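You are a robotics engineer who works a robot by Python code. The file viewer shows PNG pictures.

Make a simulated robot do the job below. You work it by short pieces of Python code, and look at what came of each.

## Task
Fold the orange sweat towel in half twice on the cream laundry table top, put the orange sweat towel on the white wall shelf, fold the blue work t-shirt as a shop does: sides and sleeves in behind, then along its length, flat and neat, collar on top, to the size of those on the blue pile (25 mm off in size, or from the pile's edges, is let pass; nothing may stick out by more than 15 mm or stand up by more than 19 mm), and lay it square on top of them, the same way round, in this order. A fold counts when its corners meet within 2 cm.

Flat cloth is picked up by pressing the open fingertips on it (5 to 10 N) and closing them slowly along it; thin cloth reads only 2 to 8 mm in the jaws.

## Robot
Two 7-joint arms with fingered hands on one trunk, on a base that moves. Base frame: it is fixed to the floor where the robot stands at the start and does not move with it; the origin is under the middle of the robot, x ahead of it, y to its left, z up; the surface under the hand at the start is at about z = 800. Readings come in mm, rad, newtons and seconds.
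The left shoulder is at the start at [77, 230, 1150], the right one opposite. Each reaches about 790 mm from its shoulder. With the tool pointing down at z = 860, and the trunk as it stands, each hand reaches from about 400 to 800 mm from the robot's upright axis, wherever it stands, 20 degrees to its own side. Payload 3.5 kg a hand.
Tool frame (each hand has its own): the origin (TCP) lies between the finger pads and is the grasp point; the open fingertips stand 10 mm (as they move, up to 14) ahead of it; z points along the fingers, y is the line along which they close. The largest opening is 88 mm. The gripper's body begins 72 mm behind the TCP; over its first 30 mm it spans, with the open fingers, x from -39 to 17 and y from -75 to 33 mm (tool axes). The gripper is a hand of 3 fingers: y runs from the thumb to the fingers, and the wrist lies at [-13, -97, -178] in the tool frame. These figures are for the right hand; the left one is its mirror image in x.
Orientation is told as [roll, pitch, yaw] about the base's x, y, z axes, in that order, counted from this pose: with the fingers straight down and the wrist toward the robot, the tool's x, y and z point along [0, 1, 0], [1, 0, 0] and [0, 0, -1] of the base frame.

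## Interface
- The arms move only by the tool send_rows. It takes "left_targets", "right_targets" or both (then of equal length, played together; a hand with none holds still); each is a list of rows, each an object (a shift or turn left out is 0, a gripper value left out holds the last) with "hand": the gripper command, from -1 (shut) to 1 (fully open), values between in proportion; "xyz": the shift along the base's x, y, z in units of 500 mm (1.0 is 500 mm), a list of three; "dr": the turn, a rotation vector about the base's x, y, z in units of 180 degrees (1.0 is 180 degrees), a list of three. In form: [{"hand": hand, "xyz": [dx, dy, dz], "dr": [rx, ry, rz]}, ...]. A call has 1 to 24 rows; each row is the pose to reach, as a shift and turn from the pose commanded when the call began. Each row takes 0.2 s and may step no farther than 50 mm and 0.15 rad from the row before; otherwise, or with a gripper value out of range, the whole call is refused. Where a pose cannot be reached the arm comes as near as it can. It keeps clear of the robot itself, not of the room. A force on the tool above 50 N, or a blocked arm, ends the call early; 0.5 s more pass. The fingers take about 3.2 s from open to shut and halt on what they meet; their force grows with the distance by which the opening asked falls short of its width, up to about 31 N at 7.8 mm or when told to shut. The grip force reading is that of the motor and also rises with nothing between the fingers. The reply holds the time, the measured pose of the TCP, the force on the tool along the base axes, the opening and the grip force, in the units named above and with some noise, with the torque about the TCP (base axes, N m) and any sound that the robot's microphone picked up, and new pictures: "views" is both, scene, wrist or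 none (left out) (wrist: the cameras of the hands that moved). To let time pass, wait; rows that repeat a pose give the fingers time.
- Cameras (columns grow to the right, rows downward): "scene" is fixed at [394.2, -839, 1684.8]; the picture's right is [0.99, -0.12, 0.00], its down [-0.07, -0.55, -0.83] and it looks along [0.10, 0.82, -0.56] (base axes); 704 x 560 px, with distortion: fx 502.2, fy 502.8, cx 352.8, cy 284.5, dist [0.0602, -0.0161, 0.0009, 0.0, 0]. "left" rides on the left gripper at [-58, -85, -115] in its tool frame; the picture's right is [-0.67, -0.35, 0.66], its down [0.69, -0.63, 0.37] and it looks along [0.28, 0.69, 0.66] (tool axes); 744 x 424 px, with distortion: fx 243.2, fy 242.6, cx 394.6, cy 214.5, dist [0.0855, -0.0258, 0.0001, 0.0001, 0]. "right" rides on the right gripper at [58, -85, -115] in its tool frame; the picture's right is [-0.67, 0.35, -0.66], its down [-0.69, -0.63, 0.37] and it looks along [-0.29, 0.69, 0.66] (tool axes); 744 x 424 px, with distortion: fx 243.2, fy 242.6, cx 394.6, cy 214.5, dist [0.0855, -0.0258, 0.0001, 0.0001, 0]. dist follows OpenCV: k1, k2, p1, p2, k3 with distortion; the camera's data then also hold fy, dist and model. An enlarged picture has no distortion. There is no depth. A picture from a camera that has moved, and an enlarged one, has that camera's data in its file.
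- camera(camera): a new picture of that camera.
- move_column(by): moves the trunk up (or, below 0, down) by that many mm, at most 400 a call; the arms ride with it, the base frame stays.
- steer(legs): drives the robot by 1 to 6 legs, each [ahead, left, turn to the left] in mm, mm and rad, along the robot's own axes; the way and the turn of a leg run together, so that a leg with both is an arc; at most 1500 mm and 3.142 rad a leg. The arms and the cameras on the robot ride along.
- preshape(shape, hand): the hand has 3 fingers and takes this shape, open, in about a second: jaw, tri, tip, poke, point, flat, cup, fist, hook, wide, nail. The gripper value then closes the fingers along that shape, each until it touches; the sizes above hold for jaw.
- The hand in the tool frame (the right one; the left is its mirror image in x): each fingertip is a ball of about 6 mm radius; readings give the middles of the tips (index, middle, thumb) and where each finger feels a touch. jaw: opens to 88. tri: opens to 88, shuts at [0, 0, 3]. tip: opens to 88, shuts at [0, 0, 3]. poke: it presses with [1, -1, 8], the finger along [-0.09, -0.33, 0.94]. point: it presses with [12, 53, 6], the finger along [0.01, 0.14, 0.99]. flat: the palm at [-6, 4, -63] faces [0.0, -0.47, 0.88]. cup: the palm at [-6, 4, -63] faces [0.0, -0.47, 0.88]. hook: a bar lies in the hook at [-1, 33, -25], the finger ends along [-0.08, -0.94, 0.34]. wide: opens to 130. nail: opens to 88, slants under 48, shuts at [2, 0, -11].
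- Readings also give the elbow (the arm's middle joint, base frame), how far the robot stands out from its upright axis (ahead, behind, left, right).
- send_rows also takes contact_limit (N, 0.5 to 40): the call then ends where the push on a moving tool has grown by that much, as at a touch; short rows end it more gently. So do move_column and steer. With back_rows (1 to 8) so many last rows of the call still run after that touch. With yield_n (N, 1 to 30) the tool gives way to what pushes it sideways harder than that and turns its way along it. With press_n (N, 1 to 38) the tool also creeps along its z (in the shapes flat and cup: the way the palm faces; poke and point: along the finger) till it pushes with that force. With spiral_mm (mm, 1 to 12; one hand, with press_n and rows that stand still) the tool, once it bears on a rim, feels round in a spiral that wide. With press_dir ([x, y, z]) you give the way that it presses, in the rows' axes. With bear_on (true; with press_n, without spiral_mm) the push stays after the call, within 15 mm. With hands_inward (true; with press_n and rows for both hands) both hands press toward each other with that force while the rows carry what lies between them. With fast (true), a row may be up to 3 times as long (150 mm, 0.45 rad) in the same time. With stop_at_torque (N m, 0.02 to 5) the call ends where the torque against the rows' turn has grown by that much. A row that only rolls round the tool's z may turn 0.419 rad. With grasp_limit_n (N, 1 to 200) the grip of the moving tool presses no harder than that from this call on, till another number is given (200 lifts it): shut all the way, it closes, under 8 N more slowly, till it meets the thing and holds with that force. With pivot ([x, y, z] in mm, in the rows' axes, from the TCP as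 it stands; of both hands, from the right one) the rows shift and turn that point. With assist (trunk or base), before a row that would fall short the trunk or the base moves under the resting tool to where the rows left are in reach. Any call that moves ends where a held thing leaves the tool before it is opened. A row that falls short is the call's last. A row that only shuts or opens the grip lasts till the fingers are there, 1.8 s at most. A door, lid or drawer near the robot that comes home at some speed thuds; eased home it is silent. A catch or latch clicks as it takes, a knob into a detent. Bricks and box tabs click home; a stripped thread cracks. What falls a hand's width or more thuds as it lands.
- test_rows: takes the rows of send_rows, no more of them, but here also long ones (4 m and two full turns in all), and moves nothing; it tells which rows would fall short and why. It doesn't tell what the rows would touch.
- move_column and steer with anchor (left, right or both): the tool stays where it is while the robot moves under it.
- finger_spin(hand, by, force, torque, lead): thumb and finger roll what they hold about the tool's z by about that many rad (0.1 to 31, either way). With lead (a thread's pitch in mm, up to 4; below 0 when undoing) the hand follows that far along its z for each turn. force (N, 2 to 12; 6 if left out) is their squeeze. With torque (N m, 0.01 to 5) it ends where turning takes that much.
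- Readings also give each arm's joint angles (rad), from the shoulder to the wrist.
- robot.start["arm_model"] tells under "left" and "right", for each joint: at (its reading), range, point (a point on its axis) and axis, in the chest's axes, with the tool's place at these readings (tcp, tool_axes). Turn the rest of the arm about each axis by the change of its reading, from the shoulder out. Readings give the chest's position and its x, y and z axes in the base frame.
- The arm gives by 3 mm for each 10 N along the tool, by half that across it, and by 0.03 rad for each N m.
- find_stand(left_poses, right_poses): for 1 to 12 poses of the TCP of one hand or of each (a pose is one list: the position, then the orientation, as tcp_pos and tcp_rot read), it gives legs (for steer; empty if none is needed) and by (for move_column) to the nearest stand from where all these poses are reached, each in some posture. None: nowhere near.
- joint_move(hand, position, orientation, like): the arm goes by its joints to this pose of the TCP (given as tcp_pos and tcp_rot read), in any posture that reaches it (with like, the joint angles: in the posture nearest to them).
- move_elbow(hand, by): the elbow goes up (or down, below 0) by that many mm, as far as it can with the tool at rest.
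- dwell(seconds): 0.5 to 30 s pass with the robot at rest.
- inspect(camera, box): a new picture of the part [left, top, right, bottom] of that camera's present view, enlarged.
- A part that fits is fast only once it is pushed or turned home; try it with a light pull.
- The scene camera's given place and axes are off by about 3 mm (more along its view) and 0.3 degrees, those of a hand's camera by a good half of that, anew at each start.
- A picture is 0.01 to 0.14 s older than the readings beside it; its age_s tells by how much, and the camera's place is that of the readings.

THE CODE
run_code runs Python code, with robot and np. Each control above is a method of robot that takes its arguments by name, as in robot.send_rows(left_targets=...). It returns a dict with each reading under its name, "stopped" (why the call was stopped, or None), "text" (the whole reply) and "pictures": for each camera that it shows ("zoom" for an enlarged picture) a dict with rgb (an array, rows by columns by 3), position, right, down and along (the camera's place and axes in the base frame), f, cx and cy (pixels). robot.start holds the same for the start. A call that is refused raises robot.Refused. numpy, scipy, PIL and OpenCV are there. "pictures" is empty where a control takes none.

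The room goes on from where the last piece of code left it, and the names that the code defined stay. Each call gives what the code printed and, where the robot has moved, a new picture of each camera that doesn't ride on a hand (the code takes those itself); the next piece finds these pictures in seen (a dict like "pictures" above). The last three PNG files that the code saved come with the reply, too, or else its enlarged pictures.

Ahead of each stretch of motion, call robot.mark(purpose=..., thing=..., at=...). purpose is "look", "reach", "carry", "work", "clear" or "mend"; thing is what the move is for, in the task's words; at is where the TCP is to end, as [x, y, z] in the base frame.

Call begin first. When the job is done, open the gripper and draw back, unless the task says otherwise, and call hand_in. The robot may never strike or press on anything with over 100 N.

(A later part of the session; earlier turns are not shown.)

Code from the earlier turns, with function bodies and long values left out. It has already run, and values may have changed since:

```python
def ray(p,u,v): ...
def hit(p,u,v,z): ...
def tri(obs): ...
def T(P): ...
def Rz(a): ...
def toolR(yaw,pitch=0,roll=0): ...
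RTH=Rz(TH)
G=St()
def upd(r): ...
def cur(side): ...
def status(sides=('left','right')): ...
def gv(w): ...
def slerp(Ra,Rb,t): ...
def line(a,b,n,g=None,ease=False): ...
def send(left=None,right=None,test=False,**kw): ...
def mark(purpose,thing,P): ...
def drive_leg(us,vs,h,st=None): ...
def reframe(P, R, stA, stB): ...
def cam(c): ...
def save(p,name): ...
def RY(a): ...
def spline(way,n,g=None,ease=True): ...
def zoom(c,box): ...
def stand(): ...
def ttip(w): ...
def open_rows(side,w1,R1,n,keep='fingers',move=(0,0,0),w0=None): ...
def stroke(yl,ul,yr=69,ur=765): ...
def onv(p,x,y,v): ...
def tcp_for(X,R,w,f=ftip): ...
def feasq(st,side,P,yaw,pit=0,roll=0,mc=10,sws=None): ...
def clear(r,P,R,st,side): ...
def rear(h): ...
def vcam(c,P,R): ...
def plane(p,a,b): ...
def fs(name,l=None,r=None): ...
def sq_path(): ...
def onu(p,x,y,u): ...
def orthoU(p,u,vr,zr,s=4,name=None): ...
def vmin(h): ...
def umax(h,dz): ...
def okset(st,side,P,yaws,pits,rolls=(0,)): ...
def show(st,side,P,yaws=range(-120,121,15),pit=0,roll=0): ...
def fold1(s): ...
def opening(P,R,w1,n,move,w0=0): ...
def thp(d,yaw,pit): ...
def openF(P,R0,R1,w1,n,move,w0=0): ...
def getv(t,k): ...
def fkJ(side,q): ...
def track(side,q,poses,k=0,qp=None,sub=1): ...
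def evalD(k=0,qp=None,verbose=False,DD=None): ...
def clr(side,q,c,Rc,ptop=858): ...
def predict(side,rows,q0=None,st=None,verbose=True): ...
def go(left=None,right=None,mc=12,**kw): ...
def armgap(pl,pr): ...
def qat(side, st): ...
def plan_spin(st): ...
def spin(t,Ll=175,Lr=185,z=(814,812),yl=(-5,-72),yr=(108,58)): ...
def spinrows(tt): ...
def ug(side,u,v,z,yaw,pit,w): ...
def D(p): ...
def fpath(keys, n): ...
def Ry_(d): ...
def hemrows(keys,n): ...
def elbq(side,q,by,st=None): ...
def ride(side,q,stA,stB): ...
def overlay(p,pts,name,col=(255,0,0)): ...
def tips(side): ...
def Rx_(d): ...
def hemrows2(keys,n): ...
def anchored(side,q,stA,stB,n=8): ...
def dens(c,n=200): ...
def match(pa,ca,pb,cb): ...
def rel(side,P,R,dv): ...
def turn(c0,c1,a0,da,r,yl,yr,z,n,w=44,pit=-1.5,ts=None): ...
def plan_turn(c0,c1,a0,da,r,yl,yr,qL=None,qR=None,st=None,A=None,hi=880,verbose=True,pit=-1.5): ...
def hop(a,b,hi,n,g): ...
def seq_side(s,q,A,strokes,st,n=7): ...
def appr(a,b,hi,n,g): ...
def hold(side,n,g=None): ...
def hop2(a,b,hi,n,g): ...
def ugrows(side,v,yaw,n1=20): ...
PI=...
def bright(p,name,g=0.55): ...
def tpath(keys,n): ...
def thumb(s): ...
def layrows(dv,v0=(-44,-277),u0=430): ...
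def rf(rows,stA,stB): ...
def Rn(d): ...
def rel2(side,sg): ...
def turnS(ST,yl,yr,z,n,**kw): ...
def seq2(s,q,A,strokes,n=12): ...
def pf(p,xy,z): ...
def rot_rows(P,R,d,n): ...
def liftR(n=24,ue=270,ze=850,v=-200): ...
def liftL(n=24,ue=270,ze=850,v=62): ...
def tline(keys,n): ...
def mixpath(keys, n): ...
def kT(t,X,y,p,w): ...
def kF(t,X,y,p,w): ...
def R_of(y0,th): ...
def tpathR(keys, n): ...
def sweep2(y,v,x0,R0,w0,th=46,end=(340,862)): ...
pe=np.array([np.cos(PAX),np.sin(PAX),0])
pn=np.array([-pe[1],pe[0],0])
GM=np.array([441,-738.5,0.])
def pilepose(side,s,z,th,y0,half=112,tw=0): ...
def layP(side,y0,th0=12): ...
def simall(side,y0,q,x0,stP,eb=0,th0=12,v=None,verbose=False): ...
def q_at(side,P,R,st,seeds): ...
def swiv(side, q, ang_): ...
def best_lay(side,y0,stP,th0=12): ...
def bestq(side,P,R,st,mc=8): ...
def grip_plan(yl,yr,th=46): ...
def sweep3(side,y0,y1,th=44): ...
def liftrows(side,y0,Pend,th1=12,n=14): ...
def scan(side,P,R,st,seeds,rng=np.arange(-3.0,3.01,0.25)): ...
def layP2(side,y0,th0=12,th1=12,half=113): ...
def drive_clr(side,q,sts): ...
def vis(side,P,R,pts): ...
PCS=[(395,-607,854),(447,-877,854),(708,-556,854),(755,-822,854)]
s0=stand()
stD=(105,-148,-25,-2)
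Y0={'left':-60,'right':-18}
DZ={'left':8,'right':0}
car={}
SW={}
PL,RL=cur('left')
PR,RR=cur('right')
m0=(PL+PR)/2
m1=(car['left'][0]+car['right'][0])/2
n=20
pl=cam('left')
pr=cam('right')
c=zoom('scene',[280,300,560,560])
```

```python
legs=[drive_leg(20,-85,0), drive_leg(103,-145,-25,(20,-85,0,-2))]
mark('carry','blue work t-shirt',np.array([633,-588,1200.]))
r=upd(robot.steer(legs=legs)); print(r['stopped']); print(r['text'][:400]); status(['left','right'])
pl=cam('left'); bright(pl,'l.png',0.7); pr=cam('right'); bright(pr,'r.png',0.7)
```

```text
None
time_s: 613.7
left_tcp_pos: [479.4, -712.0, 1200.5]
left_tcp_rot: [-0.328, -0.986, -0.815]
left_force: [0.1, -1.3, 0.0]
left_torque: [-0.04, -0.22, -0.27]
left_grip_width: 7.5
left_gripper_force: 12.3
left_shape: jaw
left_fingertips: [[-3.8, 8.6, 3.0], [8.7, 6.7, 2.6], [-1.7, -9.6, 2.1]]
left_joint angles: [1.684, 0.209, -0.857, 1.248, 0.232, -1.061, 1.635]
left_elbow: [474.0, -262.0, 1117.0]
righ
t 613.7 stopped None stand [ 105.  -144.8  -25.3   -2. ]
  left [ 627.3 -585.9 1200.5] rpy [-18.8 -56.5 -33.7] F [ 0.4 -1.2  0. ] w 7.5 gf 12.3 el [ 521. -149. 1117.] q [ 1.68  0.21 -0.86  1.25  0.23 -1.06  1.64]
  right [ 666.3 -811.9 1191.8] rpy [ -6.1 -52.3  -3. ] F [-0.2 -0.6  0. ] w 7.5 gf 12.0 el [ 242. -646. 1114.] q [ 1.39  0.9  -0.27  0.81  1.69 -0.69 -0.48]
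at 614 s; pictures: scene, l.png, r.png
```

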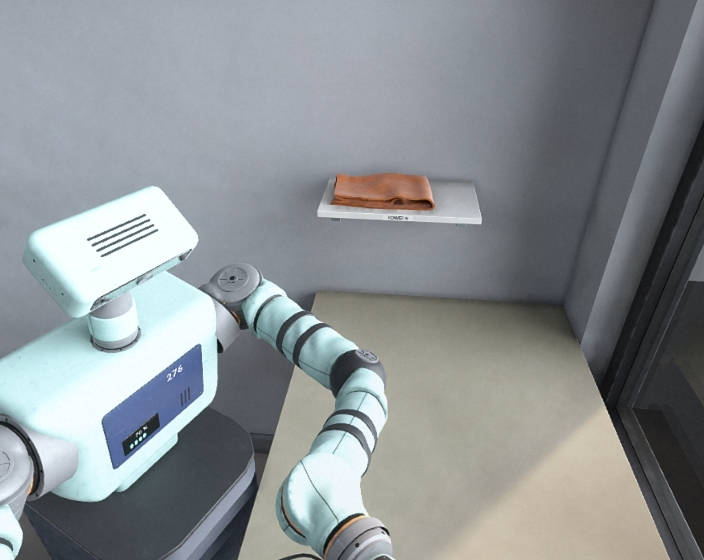

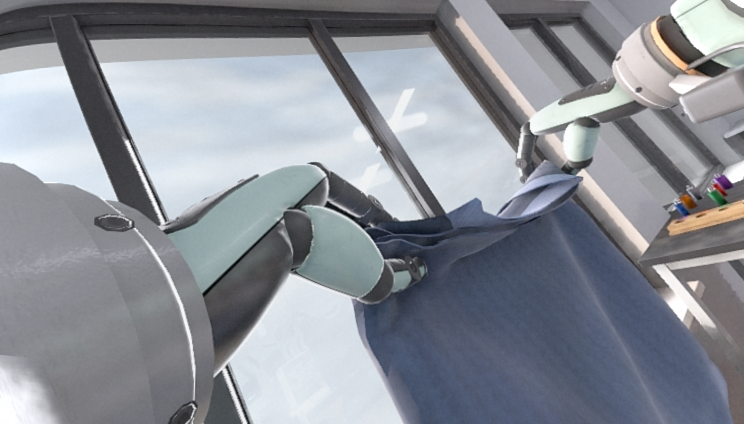

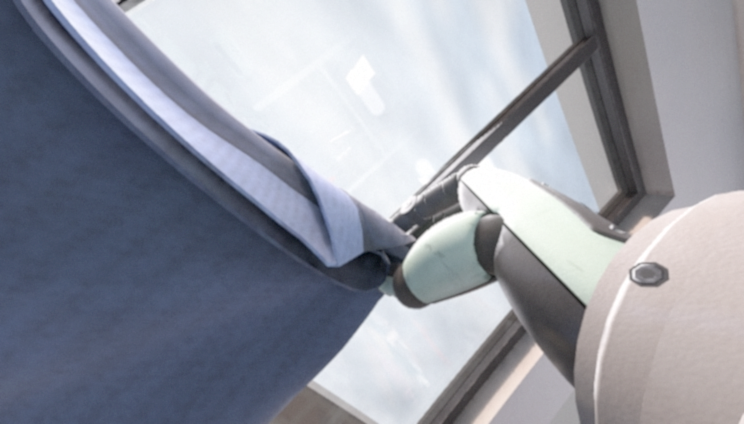

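```python
mark('carry','blue work t-shirt',np.array([627,-586,1152.]))
r=upd(robot.move_column(by=-48)); print(r['stopped']); status(['left','right'])
def lay3(side,ks,n,half=114.5):
    ks=np.array(ks,float); cs=PI(ks[:,0],ks[:,1:]); out=[]
    for t in np.arange(1,n+1)/n:
        s,z,th,k=cs(t)   # k: 0 hanging .. 1 flat
        if side=='left': z+=8*(1-k); s-=8*k
        out.append(pilepose(side,s,z,th,Y0[side],half)+(-1,))
    return out
def sOf(P): return (P-GM)@pe,(P-GM)@pn
for sd in ('left','right'): print(sd,np.round(sOf(cur(sd)[0]),1))
ks1=[(0,209,1144,12,0),(0.5,245,1138,12,0),(1,252,1118,12,0)]
ks2=[(0,252,1118,12,0),(0.12,243,1098,12,0.05),(0.5,150,1005,12,0.4),(1,40,902,12,0.85)]
ks3=[(0,40,902,12,0.85),(1,8,868,12,1)]
for sd in ('left','right'):
    A_=lay3(sd,ks1,6); B_=lay3(sd,ks2,18); C_=lay3(sd,ks3,5)
    p=predict(sd,A_+B_+C_)
    for q,x in list(zip(p['qs'],p['cs']))[::2]: print('   ',np.round(q,2),np.round(x['E']),int(x['table']),int(x['pile']))
```

```text
None
t 615.4 stopped None stand [ 104.9 -144.7  -25.3  -50. ]
  left [ 625.8 -584.7 1154.8] rpy [-18.5 -56.5 -33.9] F [ 0.4 -1.6 -0.5] w 7.5 gf 12.1 el [ 458. -211.  973.] q [ 1.49 -0.21 -0.21  1.33 -0.04 -1.04  0.94]
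  right [ 664.4 -809.8 1145.9] rpy [ -6.5 -52.4  -2.7] F [-0.6 -1.4 -0.6] w 7.5 gf 12.3 el [ 254. -657. 1033.] q [ 1.35  0.89 -0.05  1.    1.48 -0.83 -0.3 ]
left [208.7 119.4]
right [ 207.6 -109. ]
 pred left {'table': -47, 'pile': 112, 'shelf': 259, 'wall': 445, 'jm': -0.11} j 2 E [ 302. -177.  842.] q [ 0.75 -0.51 -0.81  1.15 -1.16 -0.87  1.73] step 0.07
    [ 1.51 -0.18 -0.2   1.28 -0.03 -0.99  0.93] [ 466. -211.  977.] 83 279
    [ 1.51 -0.14 -0.2   1.25 -0.01 -0.94  0.92] [ 475. -204.  979.] 85 278
    [ 1.48 -0.13 -0.21  1.24 -0.02 -0.91  0.91] [ 476. -200.  972.] 79 271
    [ 1.44 -0.14 -0.23  1.26 -0.06 -0.89  0.92] [ 473. -197.  960.] 66 259
    [ 1.38 -0.17 -0.26  1.3  -0.12 -0.88  0.94] [ 462. -196.  943.] 49 243
    [ 1.29 -0.23 -0.3   1.34 -0.21 -0.88  0.98] [ 443. -195.  920.] 26 222
    [ 1.19 -0.29 -0.37  1.38 -0.34 -0.87  1.03] [ 417. -194.  898.] 4 198
    [ 1.09 -0.34 -0.43  1.39 -0.46 -0.85  1.09] [ 393. -191.  880.] -12 177
    [ 1.01 -0.38 -0.5   1.39 -0.59 -0.83  1.16] [ 373. -188.  867.] -25 160
    [ 0.94 -0.42 -0.56  1.37 -0.71 -0.82  1.25] [ 354. -184.  857.] -35 144
    [ 0.87 -0.44 -0.63  1.33 -0.84 -0.81  1.35] [ 337. -181.  850.] -42 131
    [ 0.82 -0.47 -0.69  1.28 -0.96 -0.82  1.46] [ 323. -179.  845.] -47 121
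    [ 0.79 -0.49 -0.74  1.24 -1.04 -0.83  1.56] [ 313. -177.  843.] -44 115
    [ 0.77 -0.5  -0.77  1.2  -1.1  -0.85  1.64] [ 307. -177.  842.] -41 113
    [ 0.75 -0.51 -0.81  1.15 -1.16 -0.87  1.73] [ 302. -177.  842.] -36 112
 pred right {'table': 49, 'pile': 73, 'shelf': 723, 'wall': 876, 'jm': 0.7} j 4 E [  81. -620.  850.] q [ 0.44  0.73  0.44  1.35  2.02 -0.83 -0.99] step 0.13
    [ 1.42  0.85 -0.06  0.87  1.5  -0.81 -0.4 ] [ 272. -650. 1043.] 157 138
    [ 1.48  0.8  -0.06  0.76  1.5  -0.78 -0.49] [ 288. -639. 1052.] 162 139
    [ 1.48  0.78 -0.06  0.74  1.51 -0.75 -0.53] [ 291. -636. 1048.] 158 134
    [ 1.42  0.78 -0.05  0.78  1.51 -0.74 -0.54] [ 286. -638. 1034.] 145 123
    [ 1.33  0.79 -0.04  0.88  1.52 -0.72 -0.51] [ 272. -644. 1012.] 127 110
    [ 1.19  0.82 -0.01  1.01  1.53 -0.71 -0.48] [ 245. -653.  983.] 110 102
    [ 1.04  0.85  0.04  1.14  1.57 -0.7  -0.49] [ 213. -660.  955.] 103 97
    [ 0.91  0.86  0.1   1.23  1.62 -0.69 -0.53] [ 184. -661.  933.] 97 94
    [ 0.8   0.86  0.15  1.29  1.68 -0.68 -0.59] [ 160. -658.  915.] 92 89
    [ 0.7   0.85  0.21  1.33  1.75 -0.69 -0.66] [ 139. -653.  899.] 85 83
    [ 0.62  0.83  0.27  1.35  1.82 -0.71 -0.75] [ 120. -647.  885.] 77 76
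    [ 0.55  0.8   0.33  1.37  1.89 -0.74 -0.83] [ 104. -638.  872.] 68 73
    [ 0.5   0.78  0.38  1.37  1.94 -0.77 -0.89] [  94. -631.  863.] 61 75
    [ 0.47  0.76  0.41  1.36  1.98 -0.8  -0.94] [  87. -625.  856.] 53 79
    [ 0.44  0.73  0.44  1.35  2.02 -0.83 -0.99] [  81. -620.  850.] 49 86
at 615 s; pictures: scene
```

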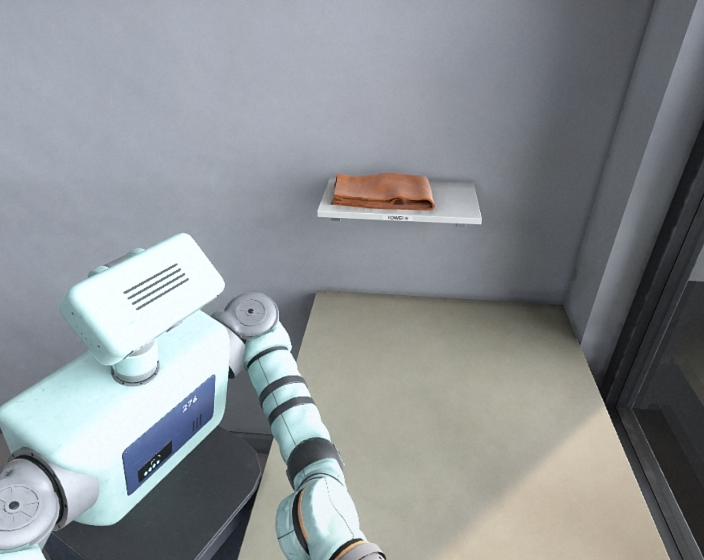

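```python
q=np.array(G.last['left_joint angles'])
for by in (120,150,180,210):
    q1=elbq('left',q,by); print(by,np.round(q1,2),end=' ')
    p=predict('left',lay3('left',ks1,6)+lay3('left',ks2,18)+lay3('left',ks3,5),q1)
```

```text
120 [ 1.84  0.32 -1.01  1.35  0.35 -1.17  1.8 ]  pred left {'table': 8, 'pile': 112, 'shelf': 261, 'wall': 451, 'jm': 0.16} j 2 E [ 420. -203.  912.] q [ 1.33 -0.24 -1.35  1.17 -0.27 -1.49  2.27] step 0.07
150 [ 1.94  0.37 -1.16  1.36  0.41 -1.16  1.94]  pred left {'table': 11, 'pile': 112, 'shelf': 261, 'wall': 452, 'jm': 0.18} j 2 E [ 429. -211.  932.] q [ 1.43 -0.22 -1.44  1.17 -0.13 -1.56  2.38] step 0.07
180 [ 2.04  0.41 -1.32  1.36  0.46 -1.14  2.08]  pred left {'table': 12, 'pile': 112, 'shelf': 262, 'wall': 453, 'jm': 0.19} j 2 E [ 435. -220.  954.] q [ 1.53 -0.21 -1.53  1.17  0.01 -1.63  2.49] step 0.06
210 [ 2.14  0.43 -1.47  1.36  0.51 -1.11  2.21]  pred left {'table': 12, 'pile': 112, 'shelf': 262, 'wall': 453, 'jm': 0.19} j 2 E [ 436. -228.  976.] q [ 1.62 -0.21 -1.63  1.17  0.15 -1.68  2.6 ] step 0.06
at 615 s; pictures: none, as the robot has not moved
```

```python
mark('carry','blue work t-shirt',pilepose('left',252,1132,12,-60,114.5)[0])
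r=upd(robot.move_elbow(hand='left',by=170)); print(r['stopped']); status(['left'])
def blend(side,rows):
    # start exactly from the present pose and fade the offset out
    P,R=cur(side); return rows
A_L=line(cur('left'),lay3('left',[(0,252,1124,12,0),(1,252,1124,12,0)],1)[0][:2],8,-1,ease=True)
A_R=line(cur('right'),lay3('right',[(0,252,1124,12,0),(1,252,1124,12,0)],1)[0][:2],8,-1,ease=True)
ok=go(left=A_L,right=A_R,mc=25)
pl=cam('left'); overlay(pl,PCS,'l.png'); pr=cam('right'); overlay(pr,PCS,'r.png')
```

```text
None
t 617.1 stopped None stand [ 104.9 -144.7  -25.3  -50. ]
  left [ 627.5 -585.9 1152.4] rpy [-18.9 -56.6 -33.6] F [ 1.2 -0.7  0.3] w 7.5 gf 11.6 el [ 549. -136. 1141.] q [ 2.    0.4  -1.26  1.35  0.44 -1.15  2.04]
 pred left {'table': 195, 'pile': 278, 'shelf': 263, 'wall': 456, 'jm': 0.8} j 2 E [ 557. -131. 1129.] q [ 1.96  0.42 -1.3   1.27  0.35 -1.01  2.04] step 0.02
 pred right {'table': 149, 'pile': 131, 'shelf': 723, 'wall': 879, 'jm': 0.71} j 4 E [ 291. -637. 1046.] q [ 1.47  0.78 -0.06  0.75  1.51 -0.75 -0.53] step 0.04
every row is in reach
t 619.2 stopped None stand [ 104.9 -144.7  -25.3  -50. ]
  left [ 669.1 -582.1 1132.2] rpy [-18.7 -56.5 -33.7] F [ 0.1 -0.5  0.9] w 7.5 gf 12.2 el [ 556. -128. 1126.] q [ 1.95  0.42 -1.28  1.27  0.34 -1.01  2.02]
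  right [ 709.8 -808.  1124.5] rpy [ -6.3 -52.3  -2.8] F [-1.1 -2.  -1.8] w 7.5 gf 11.9 el [ 291. -634. 1048.] q [ 1.47  0.78 -0.06  0.74  1.5  -0.75 -0.53]
at 620 s; pictures: scene, l.png, r.png
```

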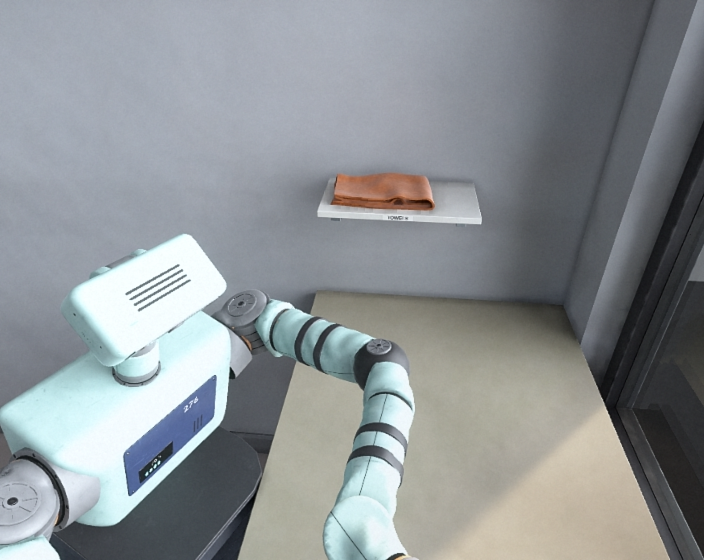

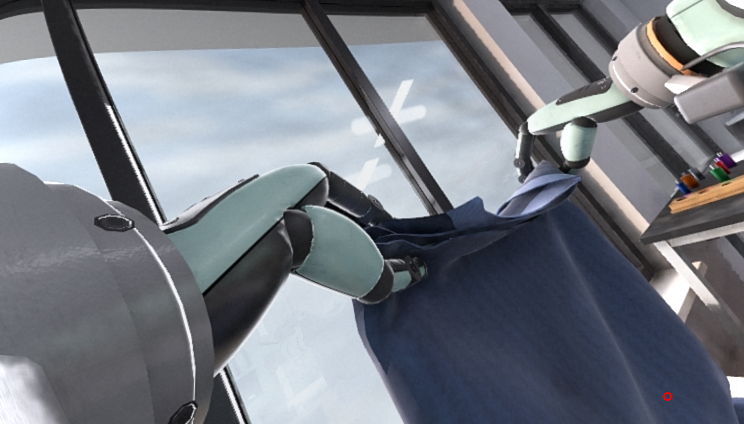

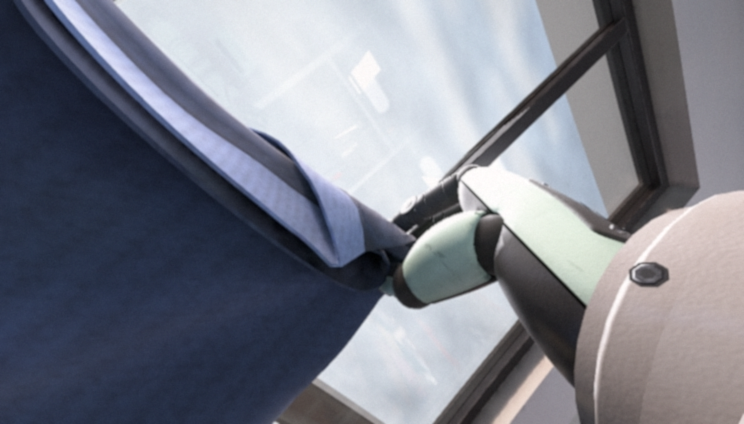

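```python
pl=cam('left'); overlay(pl,PCS,'l.png'); 
a=zoom('left',[620,310,744,424]); bright(a,'a.png',0.6)
def toP(X): X=np.array(X,float); return np.round([(X-GM)@pe,(X-GM)@pn,X[2]],1)
def ons(p,x,y,s):
    d=RTH.T@ray(p,x,y); o=T(p['position']); return o+d*(s-(o-GM)@pe)/(d@pe)
def onn(p,x,y,n):
    d=RTH.T@ray(p,x,y); o=T(p['position']); return o+d*(n-(o-GM)@pn)/(d@pn)
print([toP(X) for X in PCS])
```

```text
[array([-22.5, 137.5, 854. ]), array([ -18.1, -137.4,  854. ]), array([294.6, 133.4, 854. ]), array([ 294.7, -136.8,  854. ])]
at 620 s; pictures: l.png, a.png
```

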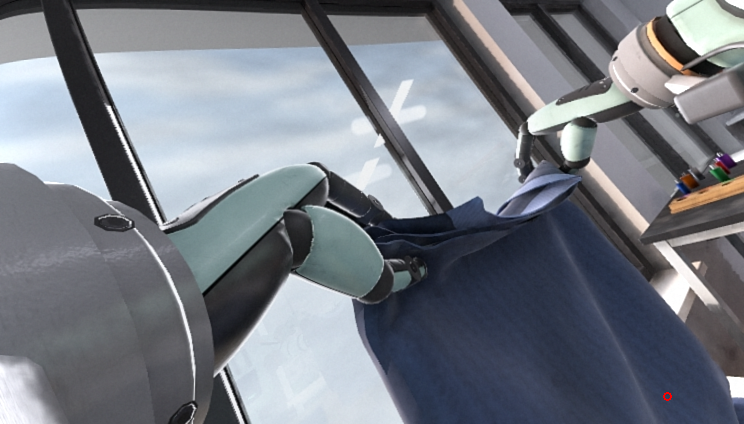

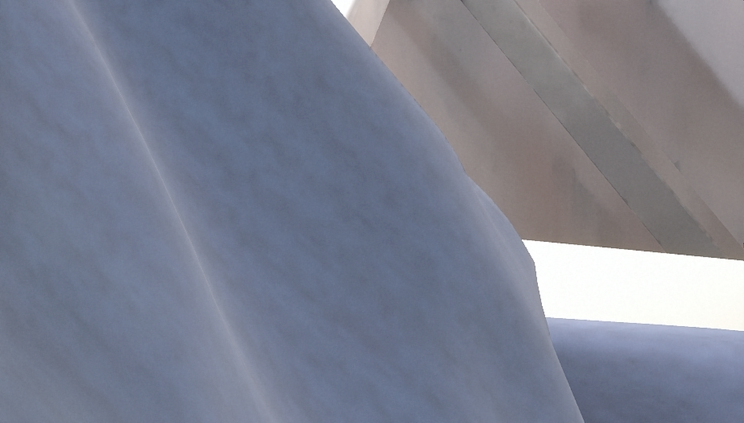

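```python
for n_ in (-130,-140,-150): print('corner',toP(onn(a,535,265,n_)),toP(onn(a,582,422,n_+25)))
for x,y in ((555,319),(740,330)): print('pile edge',toP(T(hit(a,x,y,854))),toP(T(hit(a,x,y,850))))
for x,y in ((530,241),(740,260)): print('table edge',np.round(T(hit(a,x,y,801))))
```

```text
corner [ 234.3 -130.   876.1] [ 239.8 -105.   853.6]
corner [ 237.5 -140.   868.5] [ 243.3 -115.   844.8]
corner [ 240.6 -150.   861. ] [ 246.9 -125.   835.9]
pile edge [ 241.3 -138.6  854. ] [ 242.9 -143.6  850. ]
pile edge [ 210.  -138.1  854. ] [ 211.2 -143.1  850. ]
table edge [ 745. -930.  801.]
table edge [ 699. -930.  801.]
at 620 s; pictures: none, as the robot has not moved
```

```python
ks2=[(0,252,1124,12,0),(0.11,260,1113,12,0),(0.22,251,1095,12,0.05),(0.56,152,1003,12,0.4),(0.77,92,950,12,0.65),(1,38,901,12,0.85)]
B_L=lay3('left',ks2,24); B_R=lay3('right',ks2,24)
mark('carry','blue work t-shirt',pilepose('left',0,870,12,-60,114.5)[0])
ok=go(left=B_L,right=B_R,mc=14)
pl=cam('left'); overlay(pl,PCS,'l.png'); pr=cam('right'); overlay(pr,PCS,'r.png')
```

```text
pred left {'table': 40, 'pile': 117, 'shelf': 262, 'wall': 453, 'jm': 0.29} j 2 E [ 463. -207.  962.] q [ 1.54 -0.11 -1.43  1.28 -0.   -1.59  2.38] step 0.05
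 pred right {'table': 65, 'pile': 73, 'shelf': 723, 'wall': 877, 'jm': 0.68} j 4 E [  96. -634.  865.] q [ 0.5   0.79  0.37  1.38  1.92 -0.76 -0.87] step 0.07
every row is in reach
t 625.5 stopped None stand [ 104.9 -144.7  -25.3  -50. ]
  left [ 452.4 -620.1  901.7] rpy [-19.2 -56.1 -33.4] F [ 1.3 -0.8  2.5] w 7.5 gf 12.2 el [ 465. -207.  974.] q [ 1.58 -0.1  -1.48  1.28  0.05 -1.6   2.43]
  right [ 498.6 -845.1  900. ] rpy [ -5.2 -52.7  -3.2] F [-0.3 -1.2 -0.6] w 7.5 gf 12.2 el [ 100. -630.  865.] q [ 0.52  0.77  0.38  1.36  1.93 -0.79 -0.88]
at 626 s; pictures: scene, l.png, r.png
```

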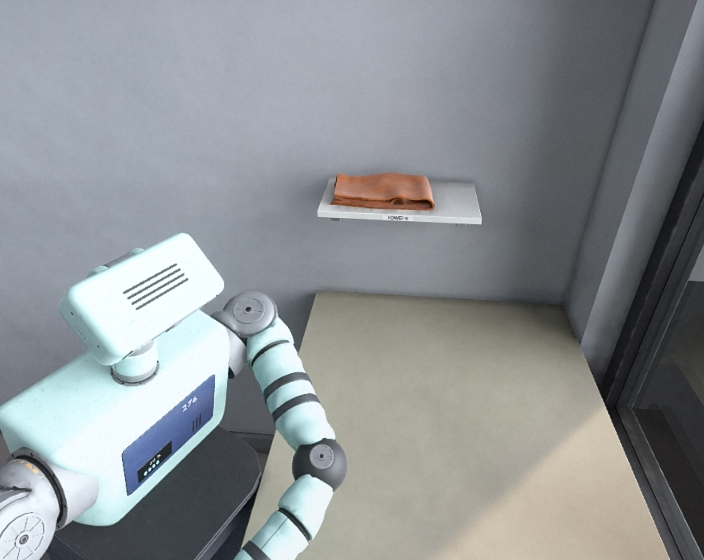

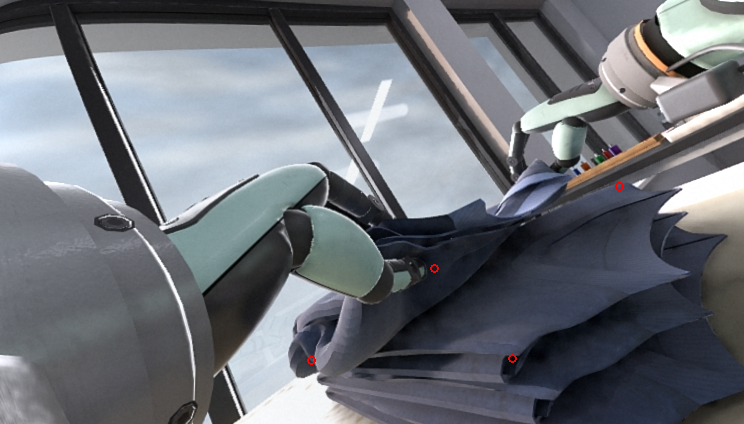

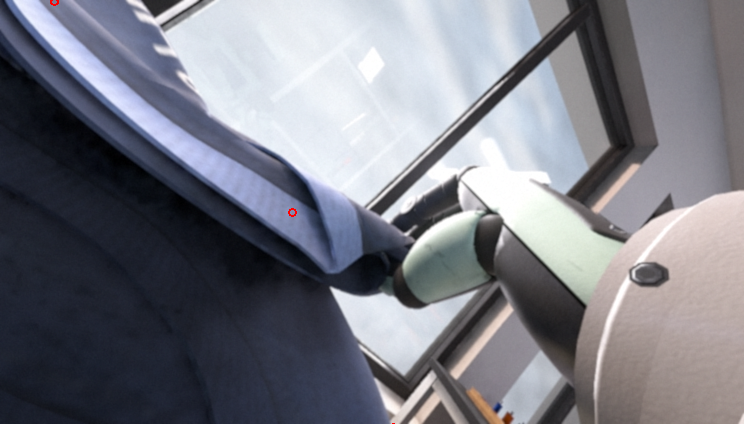

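```python
a=zoom('left',[270,270,450,424]); bright(a,'a.png',0.6)
pts=[GM+pe*s+pn*n+np.array([0,0,z]) for s in (50,100,150,200,250,295) for n,z in ((136,854),(160,854))]
overlay(a,pts,'b.png')
b=zoom('right',[280,240,480,424]); bright(b,'c.png',0.6)
print(toP(T(a['position'])),toP(T(b['position'])))
```

```text
[-91.8 208.2 902.5] [-80.7 -16.5 899.1]
at 628 s; pictures: a.png, b.png, c.png
```

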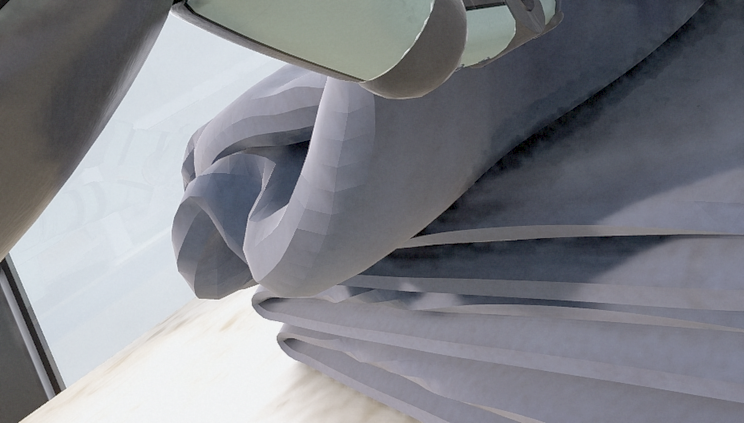

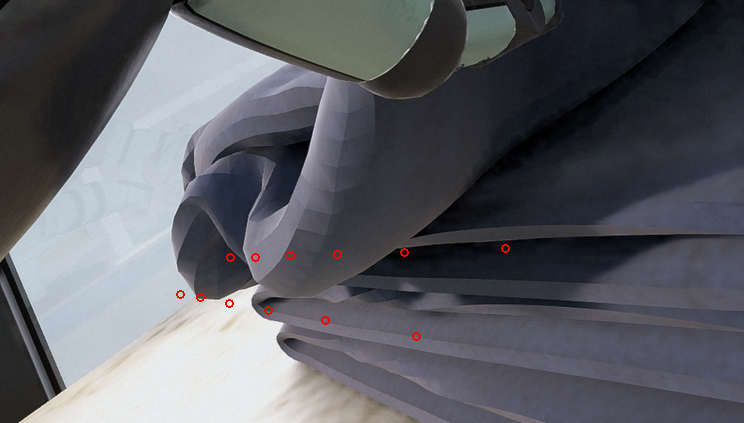

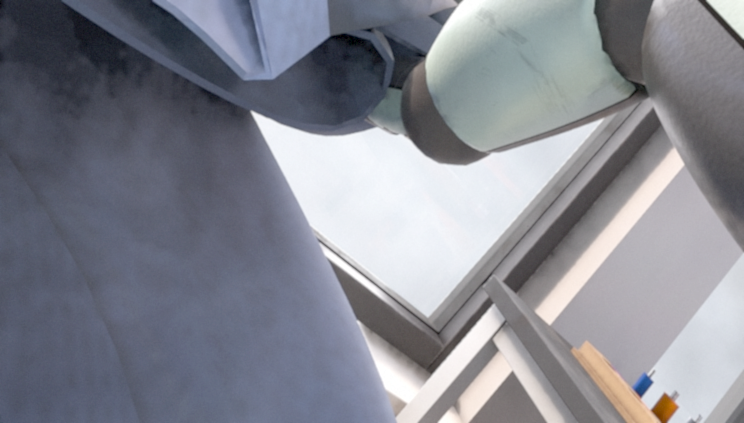

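```python
ks3=[(0,38,901,12,0.85),(0.5,18,882,12,0.95),(1,5,871,12,1)]
C_L=lay3('left',ks3,7); C_R=lay3('right',ks3,7)
ok=go(left=C_L,right=C_R,mc=8)
pl=cam('left'); overlay(pl,PCS,'l.png'); pr=cam('right'); overlay(pr,PCS,'r.png')
a=zoom('left',[260,230,480,400]); bright(a,'a.png',0.6)
```

```text
pred left {'table': 16, 'pile': 112, 'shelf': 262, 'wall': 453, 'jm': 0.18} j 2 E [ 433. -221.  954.] q [ 1.53 -0.22 -1.53  1.17  0.01 -1.63  2.48] step 0.02
 pred right {'table': 53, 'pile': 76, 'shelf': 729, 'wall': 877, 'jm': 0.85} j 5 E [  81. -620.  850.] q [ 0.44  0.73  0.45  1.36  2.01 -0.85 -0.97] step 0.02
every row is in reach
t 630.1 stopped None stand [ 104.9 -144.7  -25.3  -50. ]
  left [ 418.2 -625.9  872.7] rpy [-19.1 -57.  -33.3] F [ 2.3 -0.6  6. ] w 7.5 gf 12.3 el [ 433. -217.  952.] q [ 1.52 -0.22 -1.52  1.17 -0.02 -1.62  2.47]
  right [ 465.3 -849.8  872.6] rpy [ -6.1 -52.3  -3. ] F [-0.1 -1.6  1. ] w 6.3 gf 12.1 el [  80. -617.  851.] q [ 0.44  0.73  0.45  1.36  2.   -0.84 -0.97]
at 630 s; pictures: scene, l.png, r.png, a.png
```

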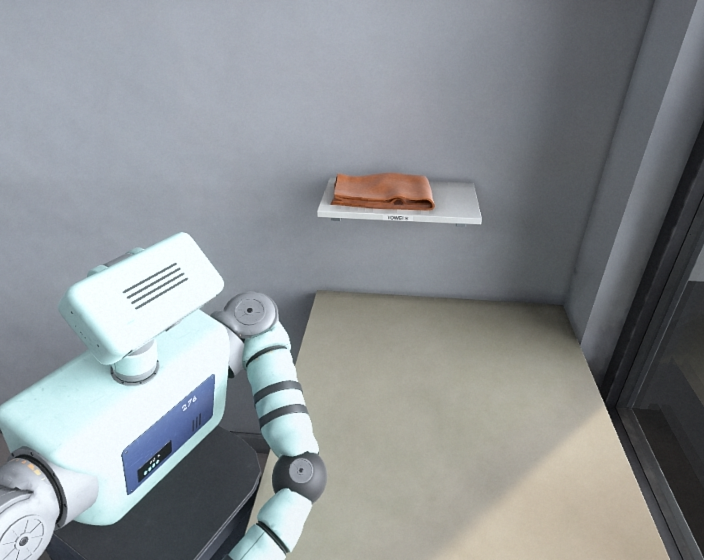

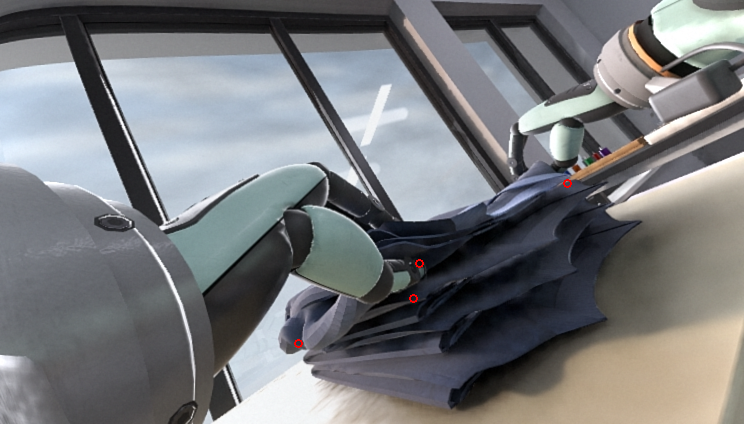

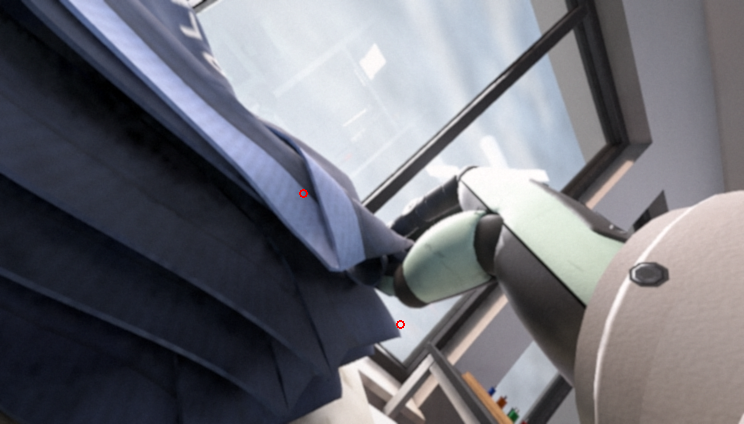

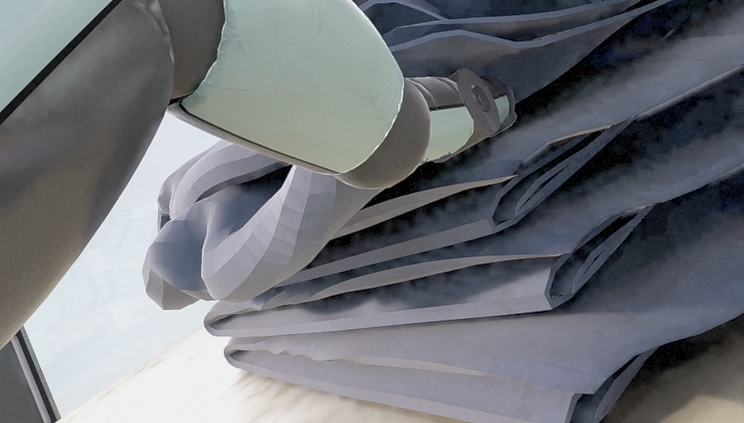

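```python
a=zoom('left',[360,130,660,340]); bright(a,'a.png',0.6)
b=zoom('right',[150,110,470,400]); bright(b,'b.png',0.6)
print(toP(T(a['position'])),toP(T(b['position'])))
print(toP([371,-677,854]),toP([400,-817,854]))
overlay(a,[(371,-677,854),(400,-817,854)]+PCS,'c.png')
```

```text
[-127.2  208.4  870.4] [-113.5  -14.4  871.4]
[-58.3  72.7 854. ] [-54.  -70.2 854. ]
at 630 s; pictures: a.png, b.png, c.png
```

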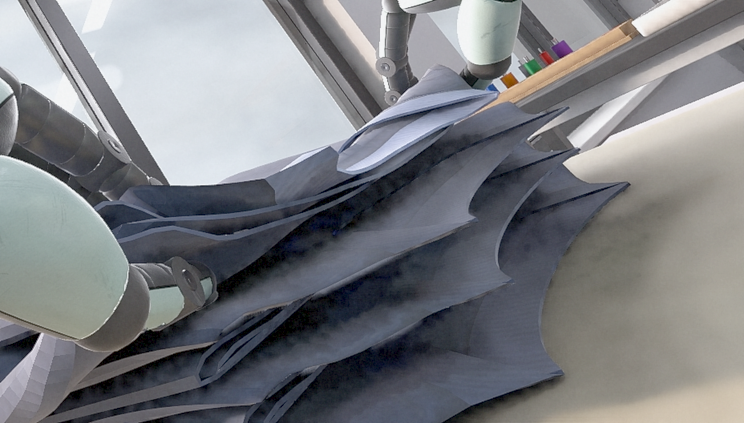

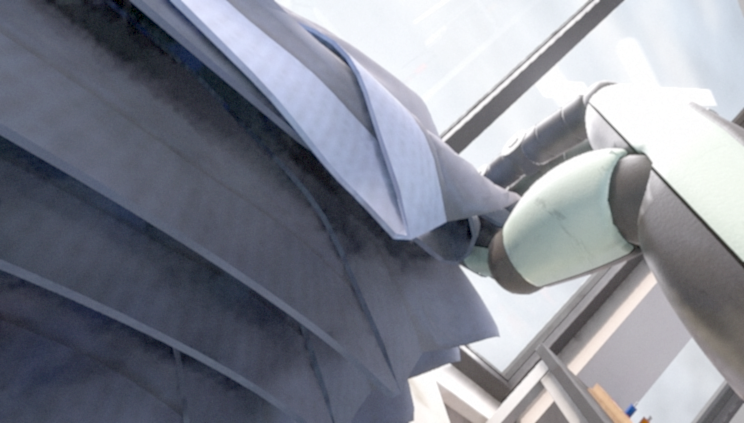

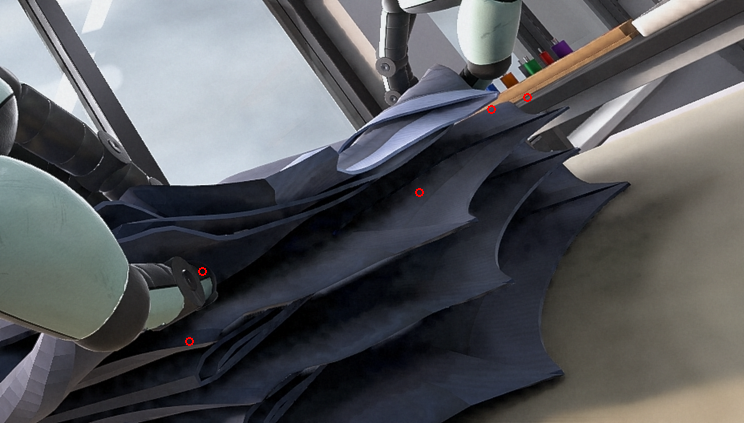

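```python
for nm,o in (('pile R tip',[(a,568,107),(b,395,390)]),('my R tip',[(a,497,94),(b,408,238)]),('pile R corner',[(a,508,102),(b,498,336)]),('my R shoulder',[(a,440,66),(b,520,197)])):
    X,e=tri(o); print(nm,toP(T(X)),e)
print('pile L tip',[toP(onn(a,475,218,n_)) for n_ in (65,72,80)])
print('my L tip',[toP(onn(a,340,170,n_)) for n_ in (55,65,72,80)])
print('my L collar root',[toP(onn(a,335,147,n_)) for n_ in (55,65,72,80)])
print('pile L corner',[toP(onn(a,215,335,n_)) for n_ in (130,137)])
print('my L shoulder',[toP(onn(a,135,186,n_)) for n_ in (125,137)])
print('my L hem',[toP(onn(a,160,230,n_)) for n_ in (110,125,137)])
```

```text
pile R tip [-63.6 -71.1 841.4] [0.6, 0.6]
my R tip [-48.6 -59.1 861.3] [1.3, 1.3]
pile R corner [ -30.1 -128.1  852.6] [1.0, 1.0]
my R shoulder [-24.6 -94.7 889.2] [0.5, 0.5]
pile L tip [array([-62.7,  65. , 840.8]), array([-65.8,  72. , 842.3]), array([-69.4,  80. , 843.9])]
my L tip [array([-31.1,  55. , 870.1]), array([-37.4,  65. , 870.1]), array([-41.7,  72. , 870.1]), array([-46.8,  80. , 870.1])]
my L collar root [array([-34.5,  55. , 877.5]), array([-40.6,  65. , 877. ]), array([-44.8,  72. , 876.7]), array([-49.6,  80. , 876.3])]
pile L corner [array([-22.6, 130. , 851.5]), array([-31.9, 137. , 853.2])]
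my L shoulder [array([-19.3, 125. , 895.5]), array([-34.8, 137. , 891.9])]
my L hem [array([  0.7, 110. , 883.5]), array([-18.8, 125. , 881.5]), array([-34.4, 137. , 879.9])]
at 630 s; pictures: none, as the robot has not moved
```

```python
a=zoom('left',[262,262,402,382]); bright(a,'a.png',0.6)
pts=[GM+pe*s+pn*n+np.array([0,0,z]) for s in (288,) for n in (136,150) for z in (801,820,837,854,870,885,900)]
overlay(a,pts,'b.png')
```

```text
at 630 s; pictures: a.png, b.png
```

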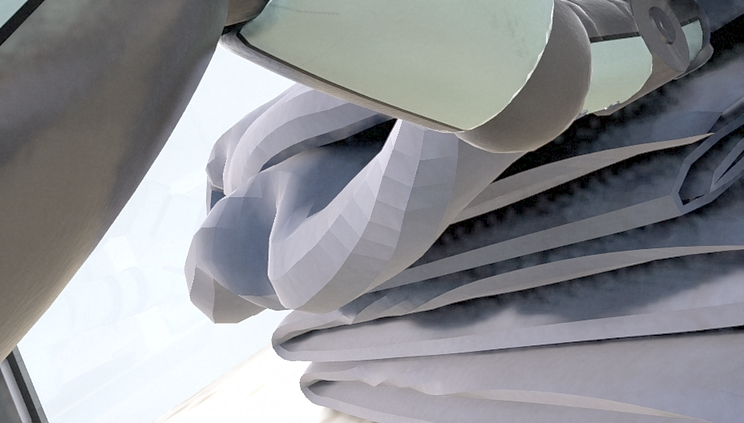

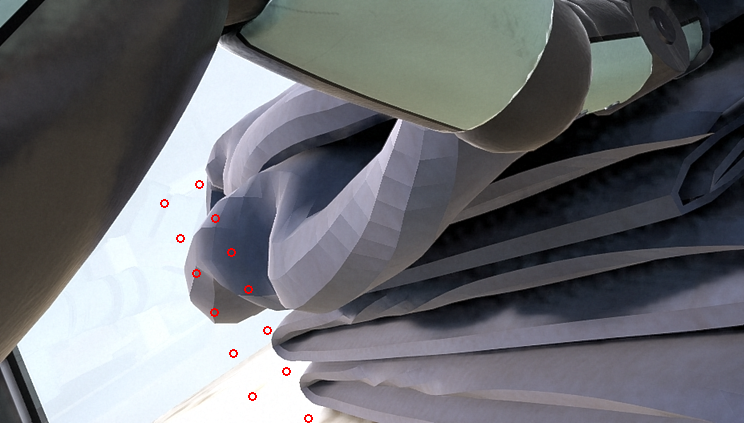

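```python
def PP(s,n,z): return GM+pe*s+pn*n+np.array([0,0,z])
box=[PP(-60,72,865),PP(-60,-72,865),PP(-30,150,865),PP(-30,-150,865),PP(130,160,865),PP(130,-160,865),PP(295,150,865),PP(295,-150,865)]
for sd,n_,yaws in (('left',150,(-30,-45,-60)),('right',-130,(25,40,55))):
    for yw in yaws:
        for pt in (0,20):
            print(sd,yw,pt,vis(sd,PP(20,n_,1010),toolR(yw,pt),box))
```

```text
left -30 0 [(616, 229), (633, 83), (559, 315), (601, 33), (411, 280), (466, 80), (344, 253), (392, 113)]
left -30 20 [(562, 192), (584, 44), (515, 267), (558, -22), (382, 248), (419, 17), (301, 225), (330, 51)]
left -45 0 [(582, 208), (557, 93), (558, 298), (521, 62), (409, 304), (422, 114), (333, 295), (360, 152)]
left -45 20 [(536, 173), (515, 47), (515, 254), (479, 1), (382, 270), (369, 57), (297, 269), (296, 102)]
left -60 0 [(549, 197), (500, 111), (553, 283), (465, 93), (412, 329), (388, 148), (326, 345), (334, 193)]
left -60 20 [(508, 162), (459, 62), (511, 241), (418, 34), (388, 292), (333, 99), (300, 316), (272, 154)]
right 25 0 [(1, 136), (143, 311), (2, 37), (253, 358), (215, 37), (371, 258), (323, 54), (420, 203)]
right 25 20 [(87, 107), (209, 258), (69, 5), (291, 302), (257, -22), (403, 226), (375, -22), (468, 168)]
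right 40 0 [(97, 106), (158, 274), (120, 34), (239, 349), (287, 69), (378, 280), (372, 95), (437, 238)]
right 40 20 [(158, 73), (217, 230), (170, -10), (280, 294), (331, 7), (407, 247), (431, 29), (482, 208)]
right 55 0 [(181, 101), (181, 244), (216, 55), (228, 335), (339, 101), (380, 304), (409, 134), (450, 278)]
right 55 20 [(227, 61), (233, 205), (258, 0), (272, 283), (388, 43), (407, 270), (470, 79), (489, 251)]
at 630 s; pictures: none, as the robot has not moved
```

```python
VP={'left':(PP(30,215,1000),toolR(-35,0)),'right':(PP(30,-205,1000),toolR(45,0))}
REL={}
for sd in ('left','right'):
    print(sd,vis(sd,*VP[sd],box))
    P,R=cur(sd); t0=P+R@ttip(7.5); t0[2]+=1.0
    d=(-0.78*pe+0.62*pn) if sd=='left' else (-0.98*pe-0.17*pn)
    rows=tpathR([(0,t0,R,7),(1,t0,R,42)],7)
    rows+=tpathR([(0,t0,R,42),(0.5,t0+d*32+[0,0,1],R,48),(1,t0+d*62+[0,0,8],R,54)],2)
    a_=rows[-1]
    mid=(a_[0]+d*18+np.array([0,0,55]),slerp(R,VP[sd][1],0.3))
    rows+=spline([a_[:2],mid,VP[sd]],15,gv(60),ease=False)
    REL[sd]=rows; p=predict(sd,rows)
    print([round(x['jm'],2) for x in p['cs']],[int(x['table']) for x in p['cs']])
send(left=REL['left'],right=REL['right'],test=True)
```

```text
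left [(619, 145), (618, 22), (572, 232), (583, -11), (421, 237), (459, 53), (349, 230), (388, 96)]
 pred left {'table': 18, 'pile': 109, 'shelf': 261, 'wall': 452, 'jm': -0.12} j 2 E [ 371. -253.  976.] q [ 1.52 -0.52 -0.27  1.35  0.92 -2.73  1.84] step 0.11
[np.float64(0.18), np.float64(0.19), np.float64(0.19), np.float64(0.19), np.float64(0.19), np.float64(0.19), np.float64(0.19), np.float64(0.19), np.float64(0.18), np.float64(0.17), np.float64(0.15), np.float64(0.14), np.float64(0.12), np.float64(0.1), np.float64(0.08), np.float64(0.06), np.float64(0.04), np.float64(0.01), np.float64(-0.01), np.float64(-0.03), np.float64(-0.05), np.float64(-0.07), np.float64(-0.09), np.float64(-0.12)] [18, 20, 21, 22, 24, 26, 27, 36, 43, 56, 60, 63, 66, 67, 69, 70, 71, 72, 73, 75, 76, 78, 80, 82]
right [(92, 15), (125, 169), (126, -35), (201, 257), (286, 28), (359, 233), (372, 70), (428, 211)]
 pred right {'table': 56, 'pile': 86, 'shelf': 425, 'wall': 579, 'jm': -248.44} j 7 E [ -90. -245.  907.] q [  77.73 -159.57  -85.6  -225.78  -32.57  -52.68  251.44] step 247.17
[np.float64(0.87), np.float64(0.87), np.float64(0.88), np.float64(0.88), np.float64(0.88), np.float64(0.89), np.float64(0.89), np.float64(0.82), np.float64(0.76), np.float64(0.72), np.float64(0.68), np.float64(0.62), np.float64(0.57), np.float64(0.53), np.float64(0.49), np.float64(0.46), np.float64(0.45), np.float64(0.49), np.float64(-3.84), np.float64(-13.84), np.float64(-15.19), np.float64(-36.98), np.float64(-234.47), np.float64(-248.44)] [56, 56, 57, 58, 59, 60, 61, 79, 104, 127, 149, 169, 185, 197, 205, 211, 214, 218, 301, 154, 260, 277, 107, 285]
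left hand would fall short: row 11, 12, 13, 14, 15, 16, 17, 18, 19, 20 (row 11: the arm would meet the robot's body; short by 7.0 mm and 0.035 rad; another posture of the arm reaches the last pose; with assist the robot looks for a place from which the rows are in reach)
at 630 s; pictures: scene
```

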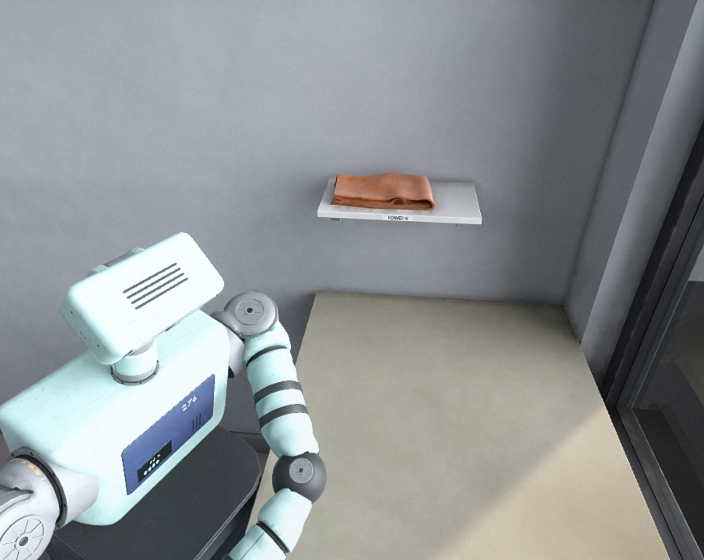

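```python
def relrows(sd,vp,d,n3=15,w1=60):
    P,R=cur(sd); t0=P+R@ttip(7.5); t0[2]+=1.0
    rows=tpathR([(0,t0,R,7),(1,t0,R,42)],7)
    rows+=tpathR([(0,t0,R,42),(0.5,t0+d*30+[0,0,1],R,48),(1,t0+d*56+[0,0,7],R,54)],2)
    a_=rows[-1]
    mid=(a_[0]+d*8+(vp[0]-a_[0])*np.array([0.15,0.15,0.45]),slerp(R,vp[1],0.25))
    return rows+spline([a_[:2],mid,vp],n3,gv(w1),ease=False)
dL=-0.66*pe+0.75*pn; dR=-0.99*pe-0.1*pn
for vp in [(PP(60,215,1000),toolR(-55,-15)),(PP(90,215,1010),toolR(-60,-10)),(PP(90,215,1010),toolR(-70,0)),(PP(120,230,1010),toolR(-70,-10))]:
    print(vis('left',*vp,box)); rows=relrows('left',vp,dL); predict('left',rows); send(left=rows,test=True)
for vp in [(PP(0,-130,1010),toolR(15,-5)),(PP(-20,-130,1010),toolR(25,-5)),(PP(0,-60,1020),toolR(10,0)),(PP(-30,-150,1000),toolR(25,-15))]:
    print(vis('right',*vp,box)); rows=relrows('right',vp,dR); predict('right',rows); send(right=rows,test=True)
```

```text
[(621, 149), (571, 82), (617, 231), (532, 76), (449, 286), (447, 136), (366, 304), (391, 180)]
 pred left {'table': 18, 'pile': 109, 'shelf': 261, 'wall': 452, 'jm': 0.18} j 2 E [ 516. -176. 1010.] q [ 1.61  0.09 -0.8   1.69  1.17 -2.05  1.65] step 0.12
every row is in reach
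[(627, 129), (562, 69), (638, 205), (520, 66), (465, 278), (437, 129), (371, 306), (381, 177)]
 pred left {'table': 18, 'pile': 109, 'shelf': 261, 'wall': 452, 'jm': 0.18} j 2 E [ 538. -158. 1043.] q [ 1.69  0.21 -0.81  1.61  1.34 -1.89  1.48] step 0.12
every row is in reach
[(556, 114), (493, 66), (577, 178), (455, 64), (444, 267), (388, 129), (354, 315), (337, 183)]
 pred left {'table': 18, 'pile': 109, 'shelf': 261, 'wall': 452, 'jm': 0.18} j 2 E [ 539. -161. 1077.] q [ 1.79  0.24 -0.85  1.43  1.6  -1.79  1.22] step 0.12
every row is in reach
[(602, 106), (531, 72), (630, 164), (492, 76), (477, 263), (422, 139), (379, 314), (371, 191)]
 pred left {'table': 18, 'pile': 109, 'shelf': 261, 'wall': 452, 'jm': 0.18} j 2 E [ 571. -109. 1078.] q [ 1.75  0.44 -0.94  1.65  1.45 -1.54  1.21] step 0.12
every row is in reach
[(-39, 168), (155, 328), None, (273, 353), (158, 30), (363, 244), (277, 40), (398, 187)]
 pred right {'table': 56, 'pile': 86, 'shelf': 723, 'wall': 875, 'jm': 0.57} j 4 E [ 194. -689. 1088.] q [ 1.43  1.2  -0.34  0.61  2.18 -1.92 -0.35] step 0.14
every row is in reach
[(61, 131), (193, 288), (52, 43), (285, 333), (236, 54), (379, 251), (327, 71), (417, 205)]
 pred right {'table': 56, 'pile': 86, 'shelf': 721, 'wall': 875, 'jm': 0.11} j 4 E [ 229. -669. 1135.] q [ 1.69  1.12 -0.39  0.15  2.17 -2.13 -0.64] step 0.39
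every row is in reach
[(66, 263), (249, 370), (4, 154), (335, 376), (200, 79), (395, 262), (300, 58), (421, 195)]
 pred right {'table': 56, 'pile': 86, 'shelf': 725, 'wall': 875, 'jm': 0.62} j 5 E [ 127. -703. 1077.] q [ 1.19  1.39 -0.37  1.22  2.25 -1.78  0.06] step 0.11
every row is in reach
[(21, 111), (164, 279), (20, 30), (269, 330), (211, 61), (362, 252), (301, 87), (395, 212)]
 pred right {'table': 56, 'pile': 86, 'shelf': 714, 'wall': 866, 'jm': -5.36} j 2 E [  32. -656. 1230.] q [-3.14  7.92 -3.47  7.09 -7.93  6.54 -4.21] step 10.19
right hand would fall short: row 24 (row 24: the arm is stretched; short by 7.0 mm and 0.087 rad; no clear posture reaches the last pose from here; it does with the base 100.0 mm ahead and 0.0 to the left; it does with the tool turned by [-0.489, -0.105, -0.14] rad about the base axes; with assist the robot looks for a place from which the rows are in reach)
at 630 s; pictures: scene
```

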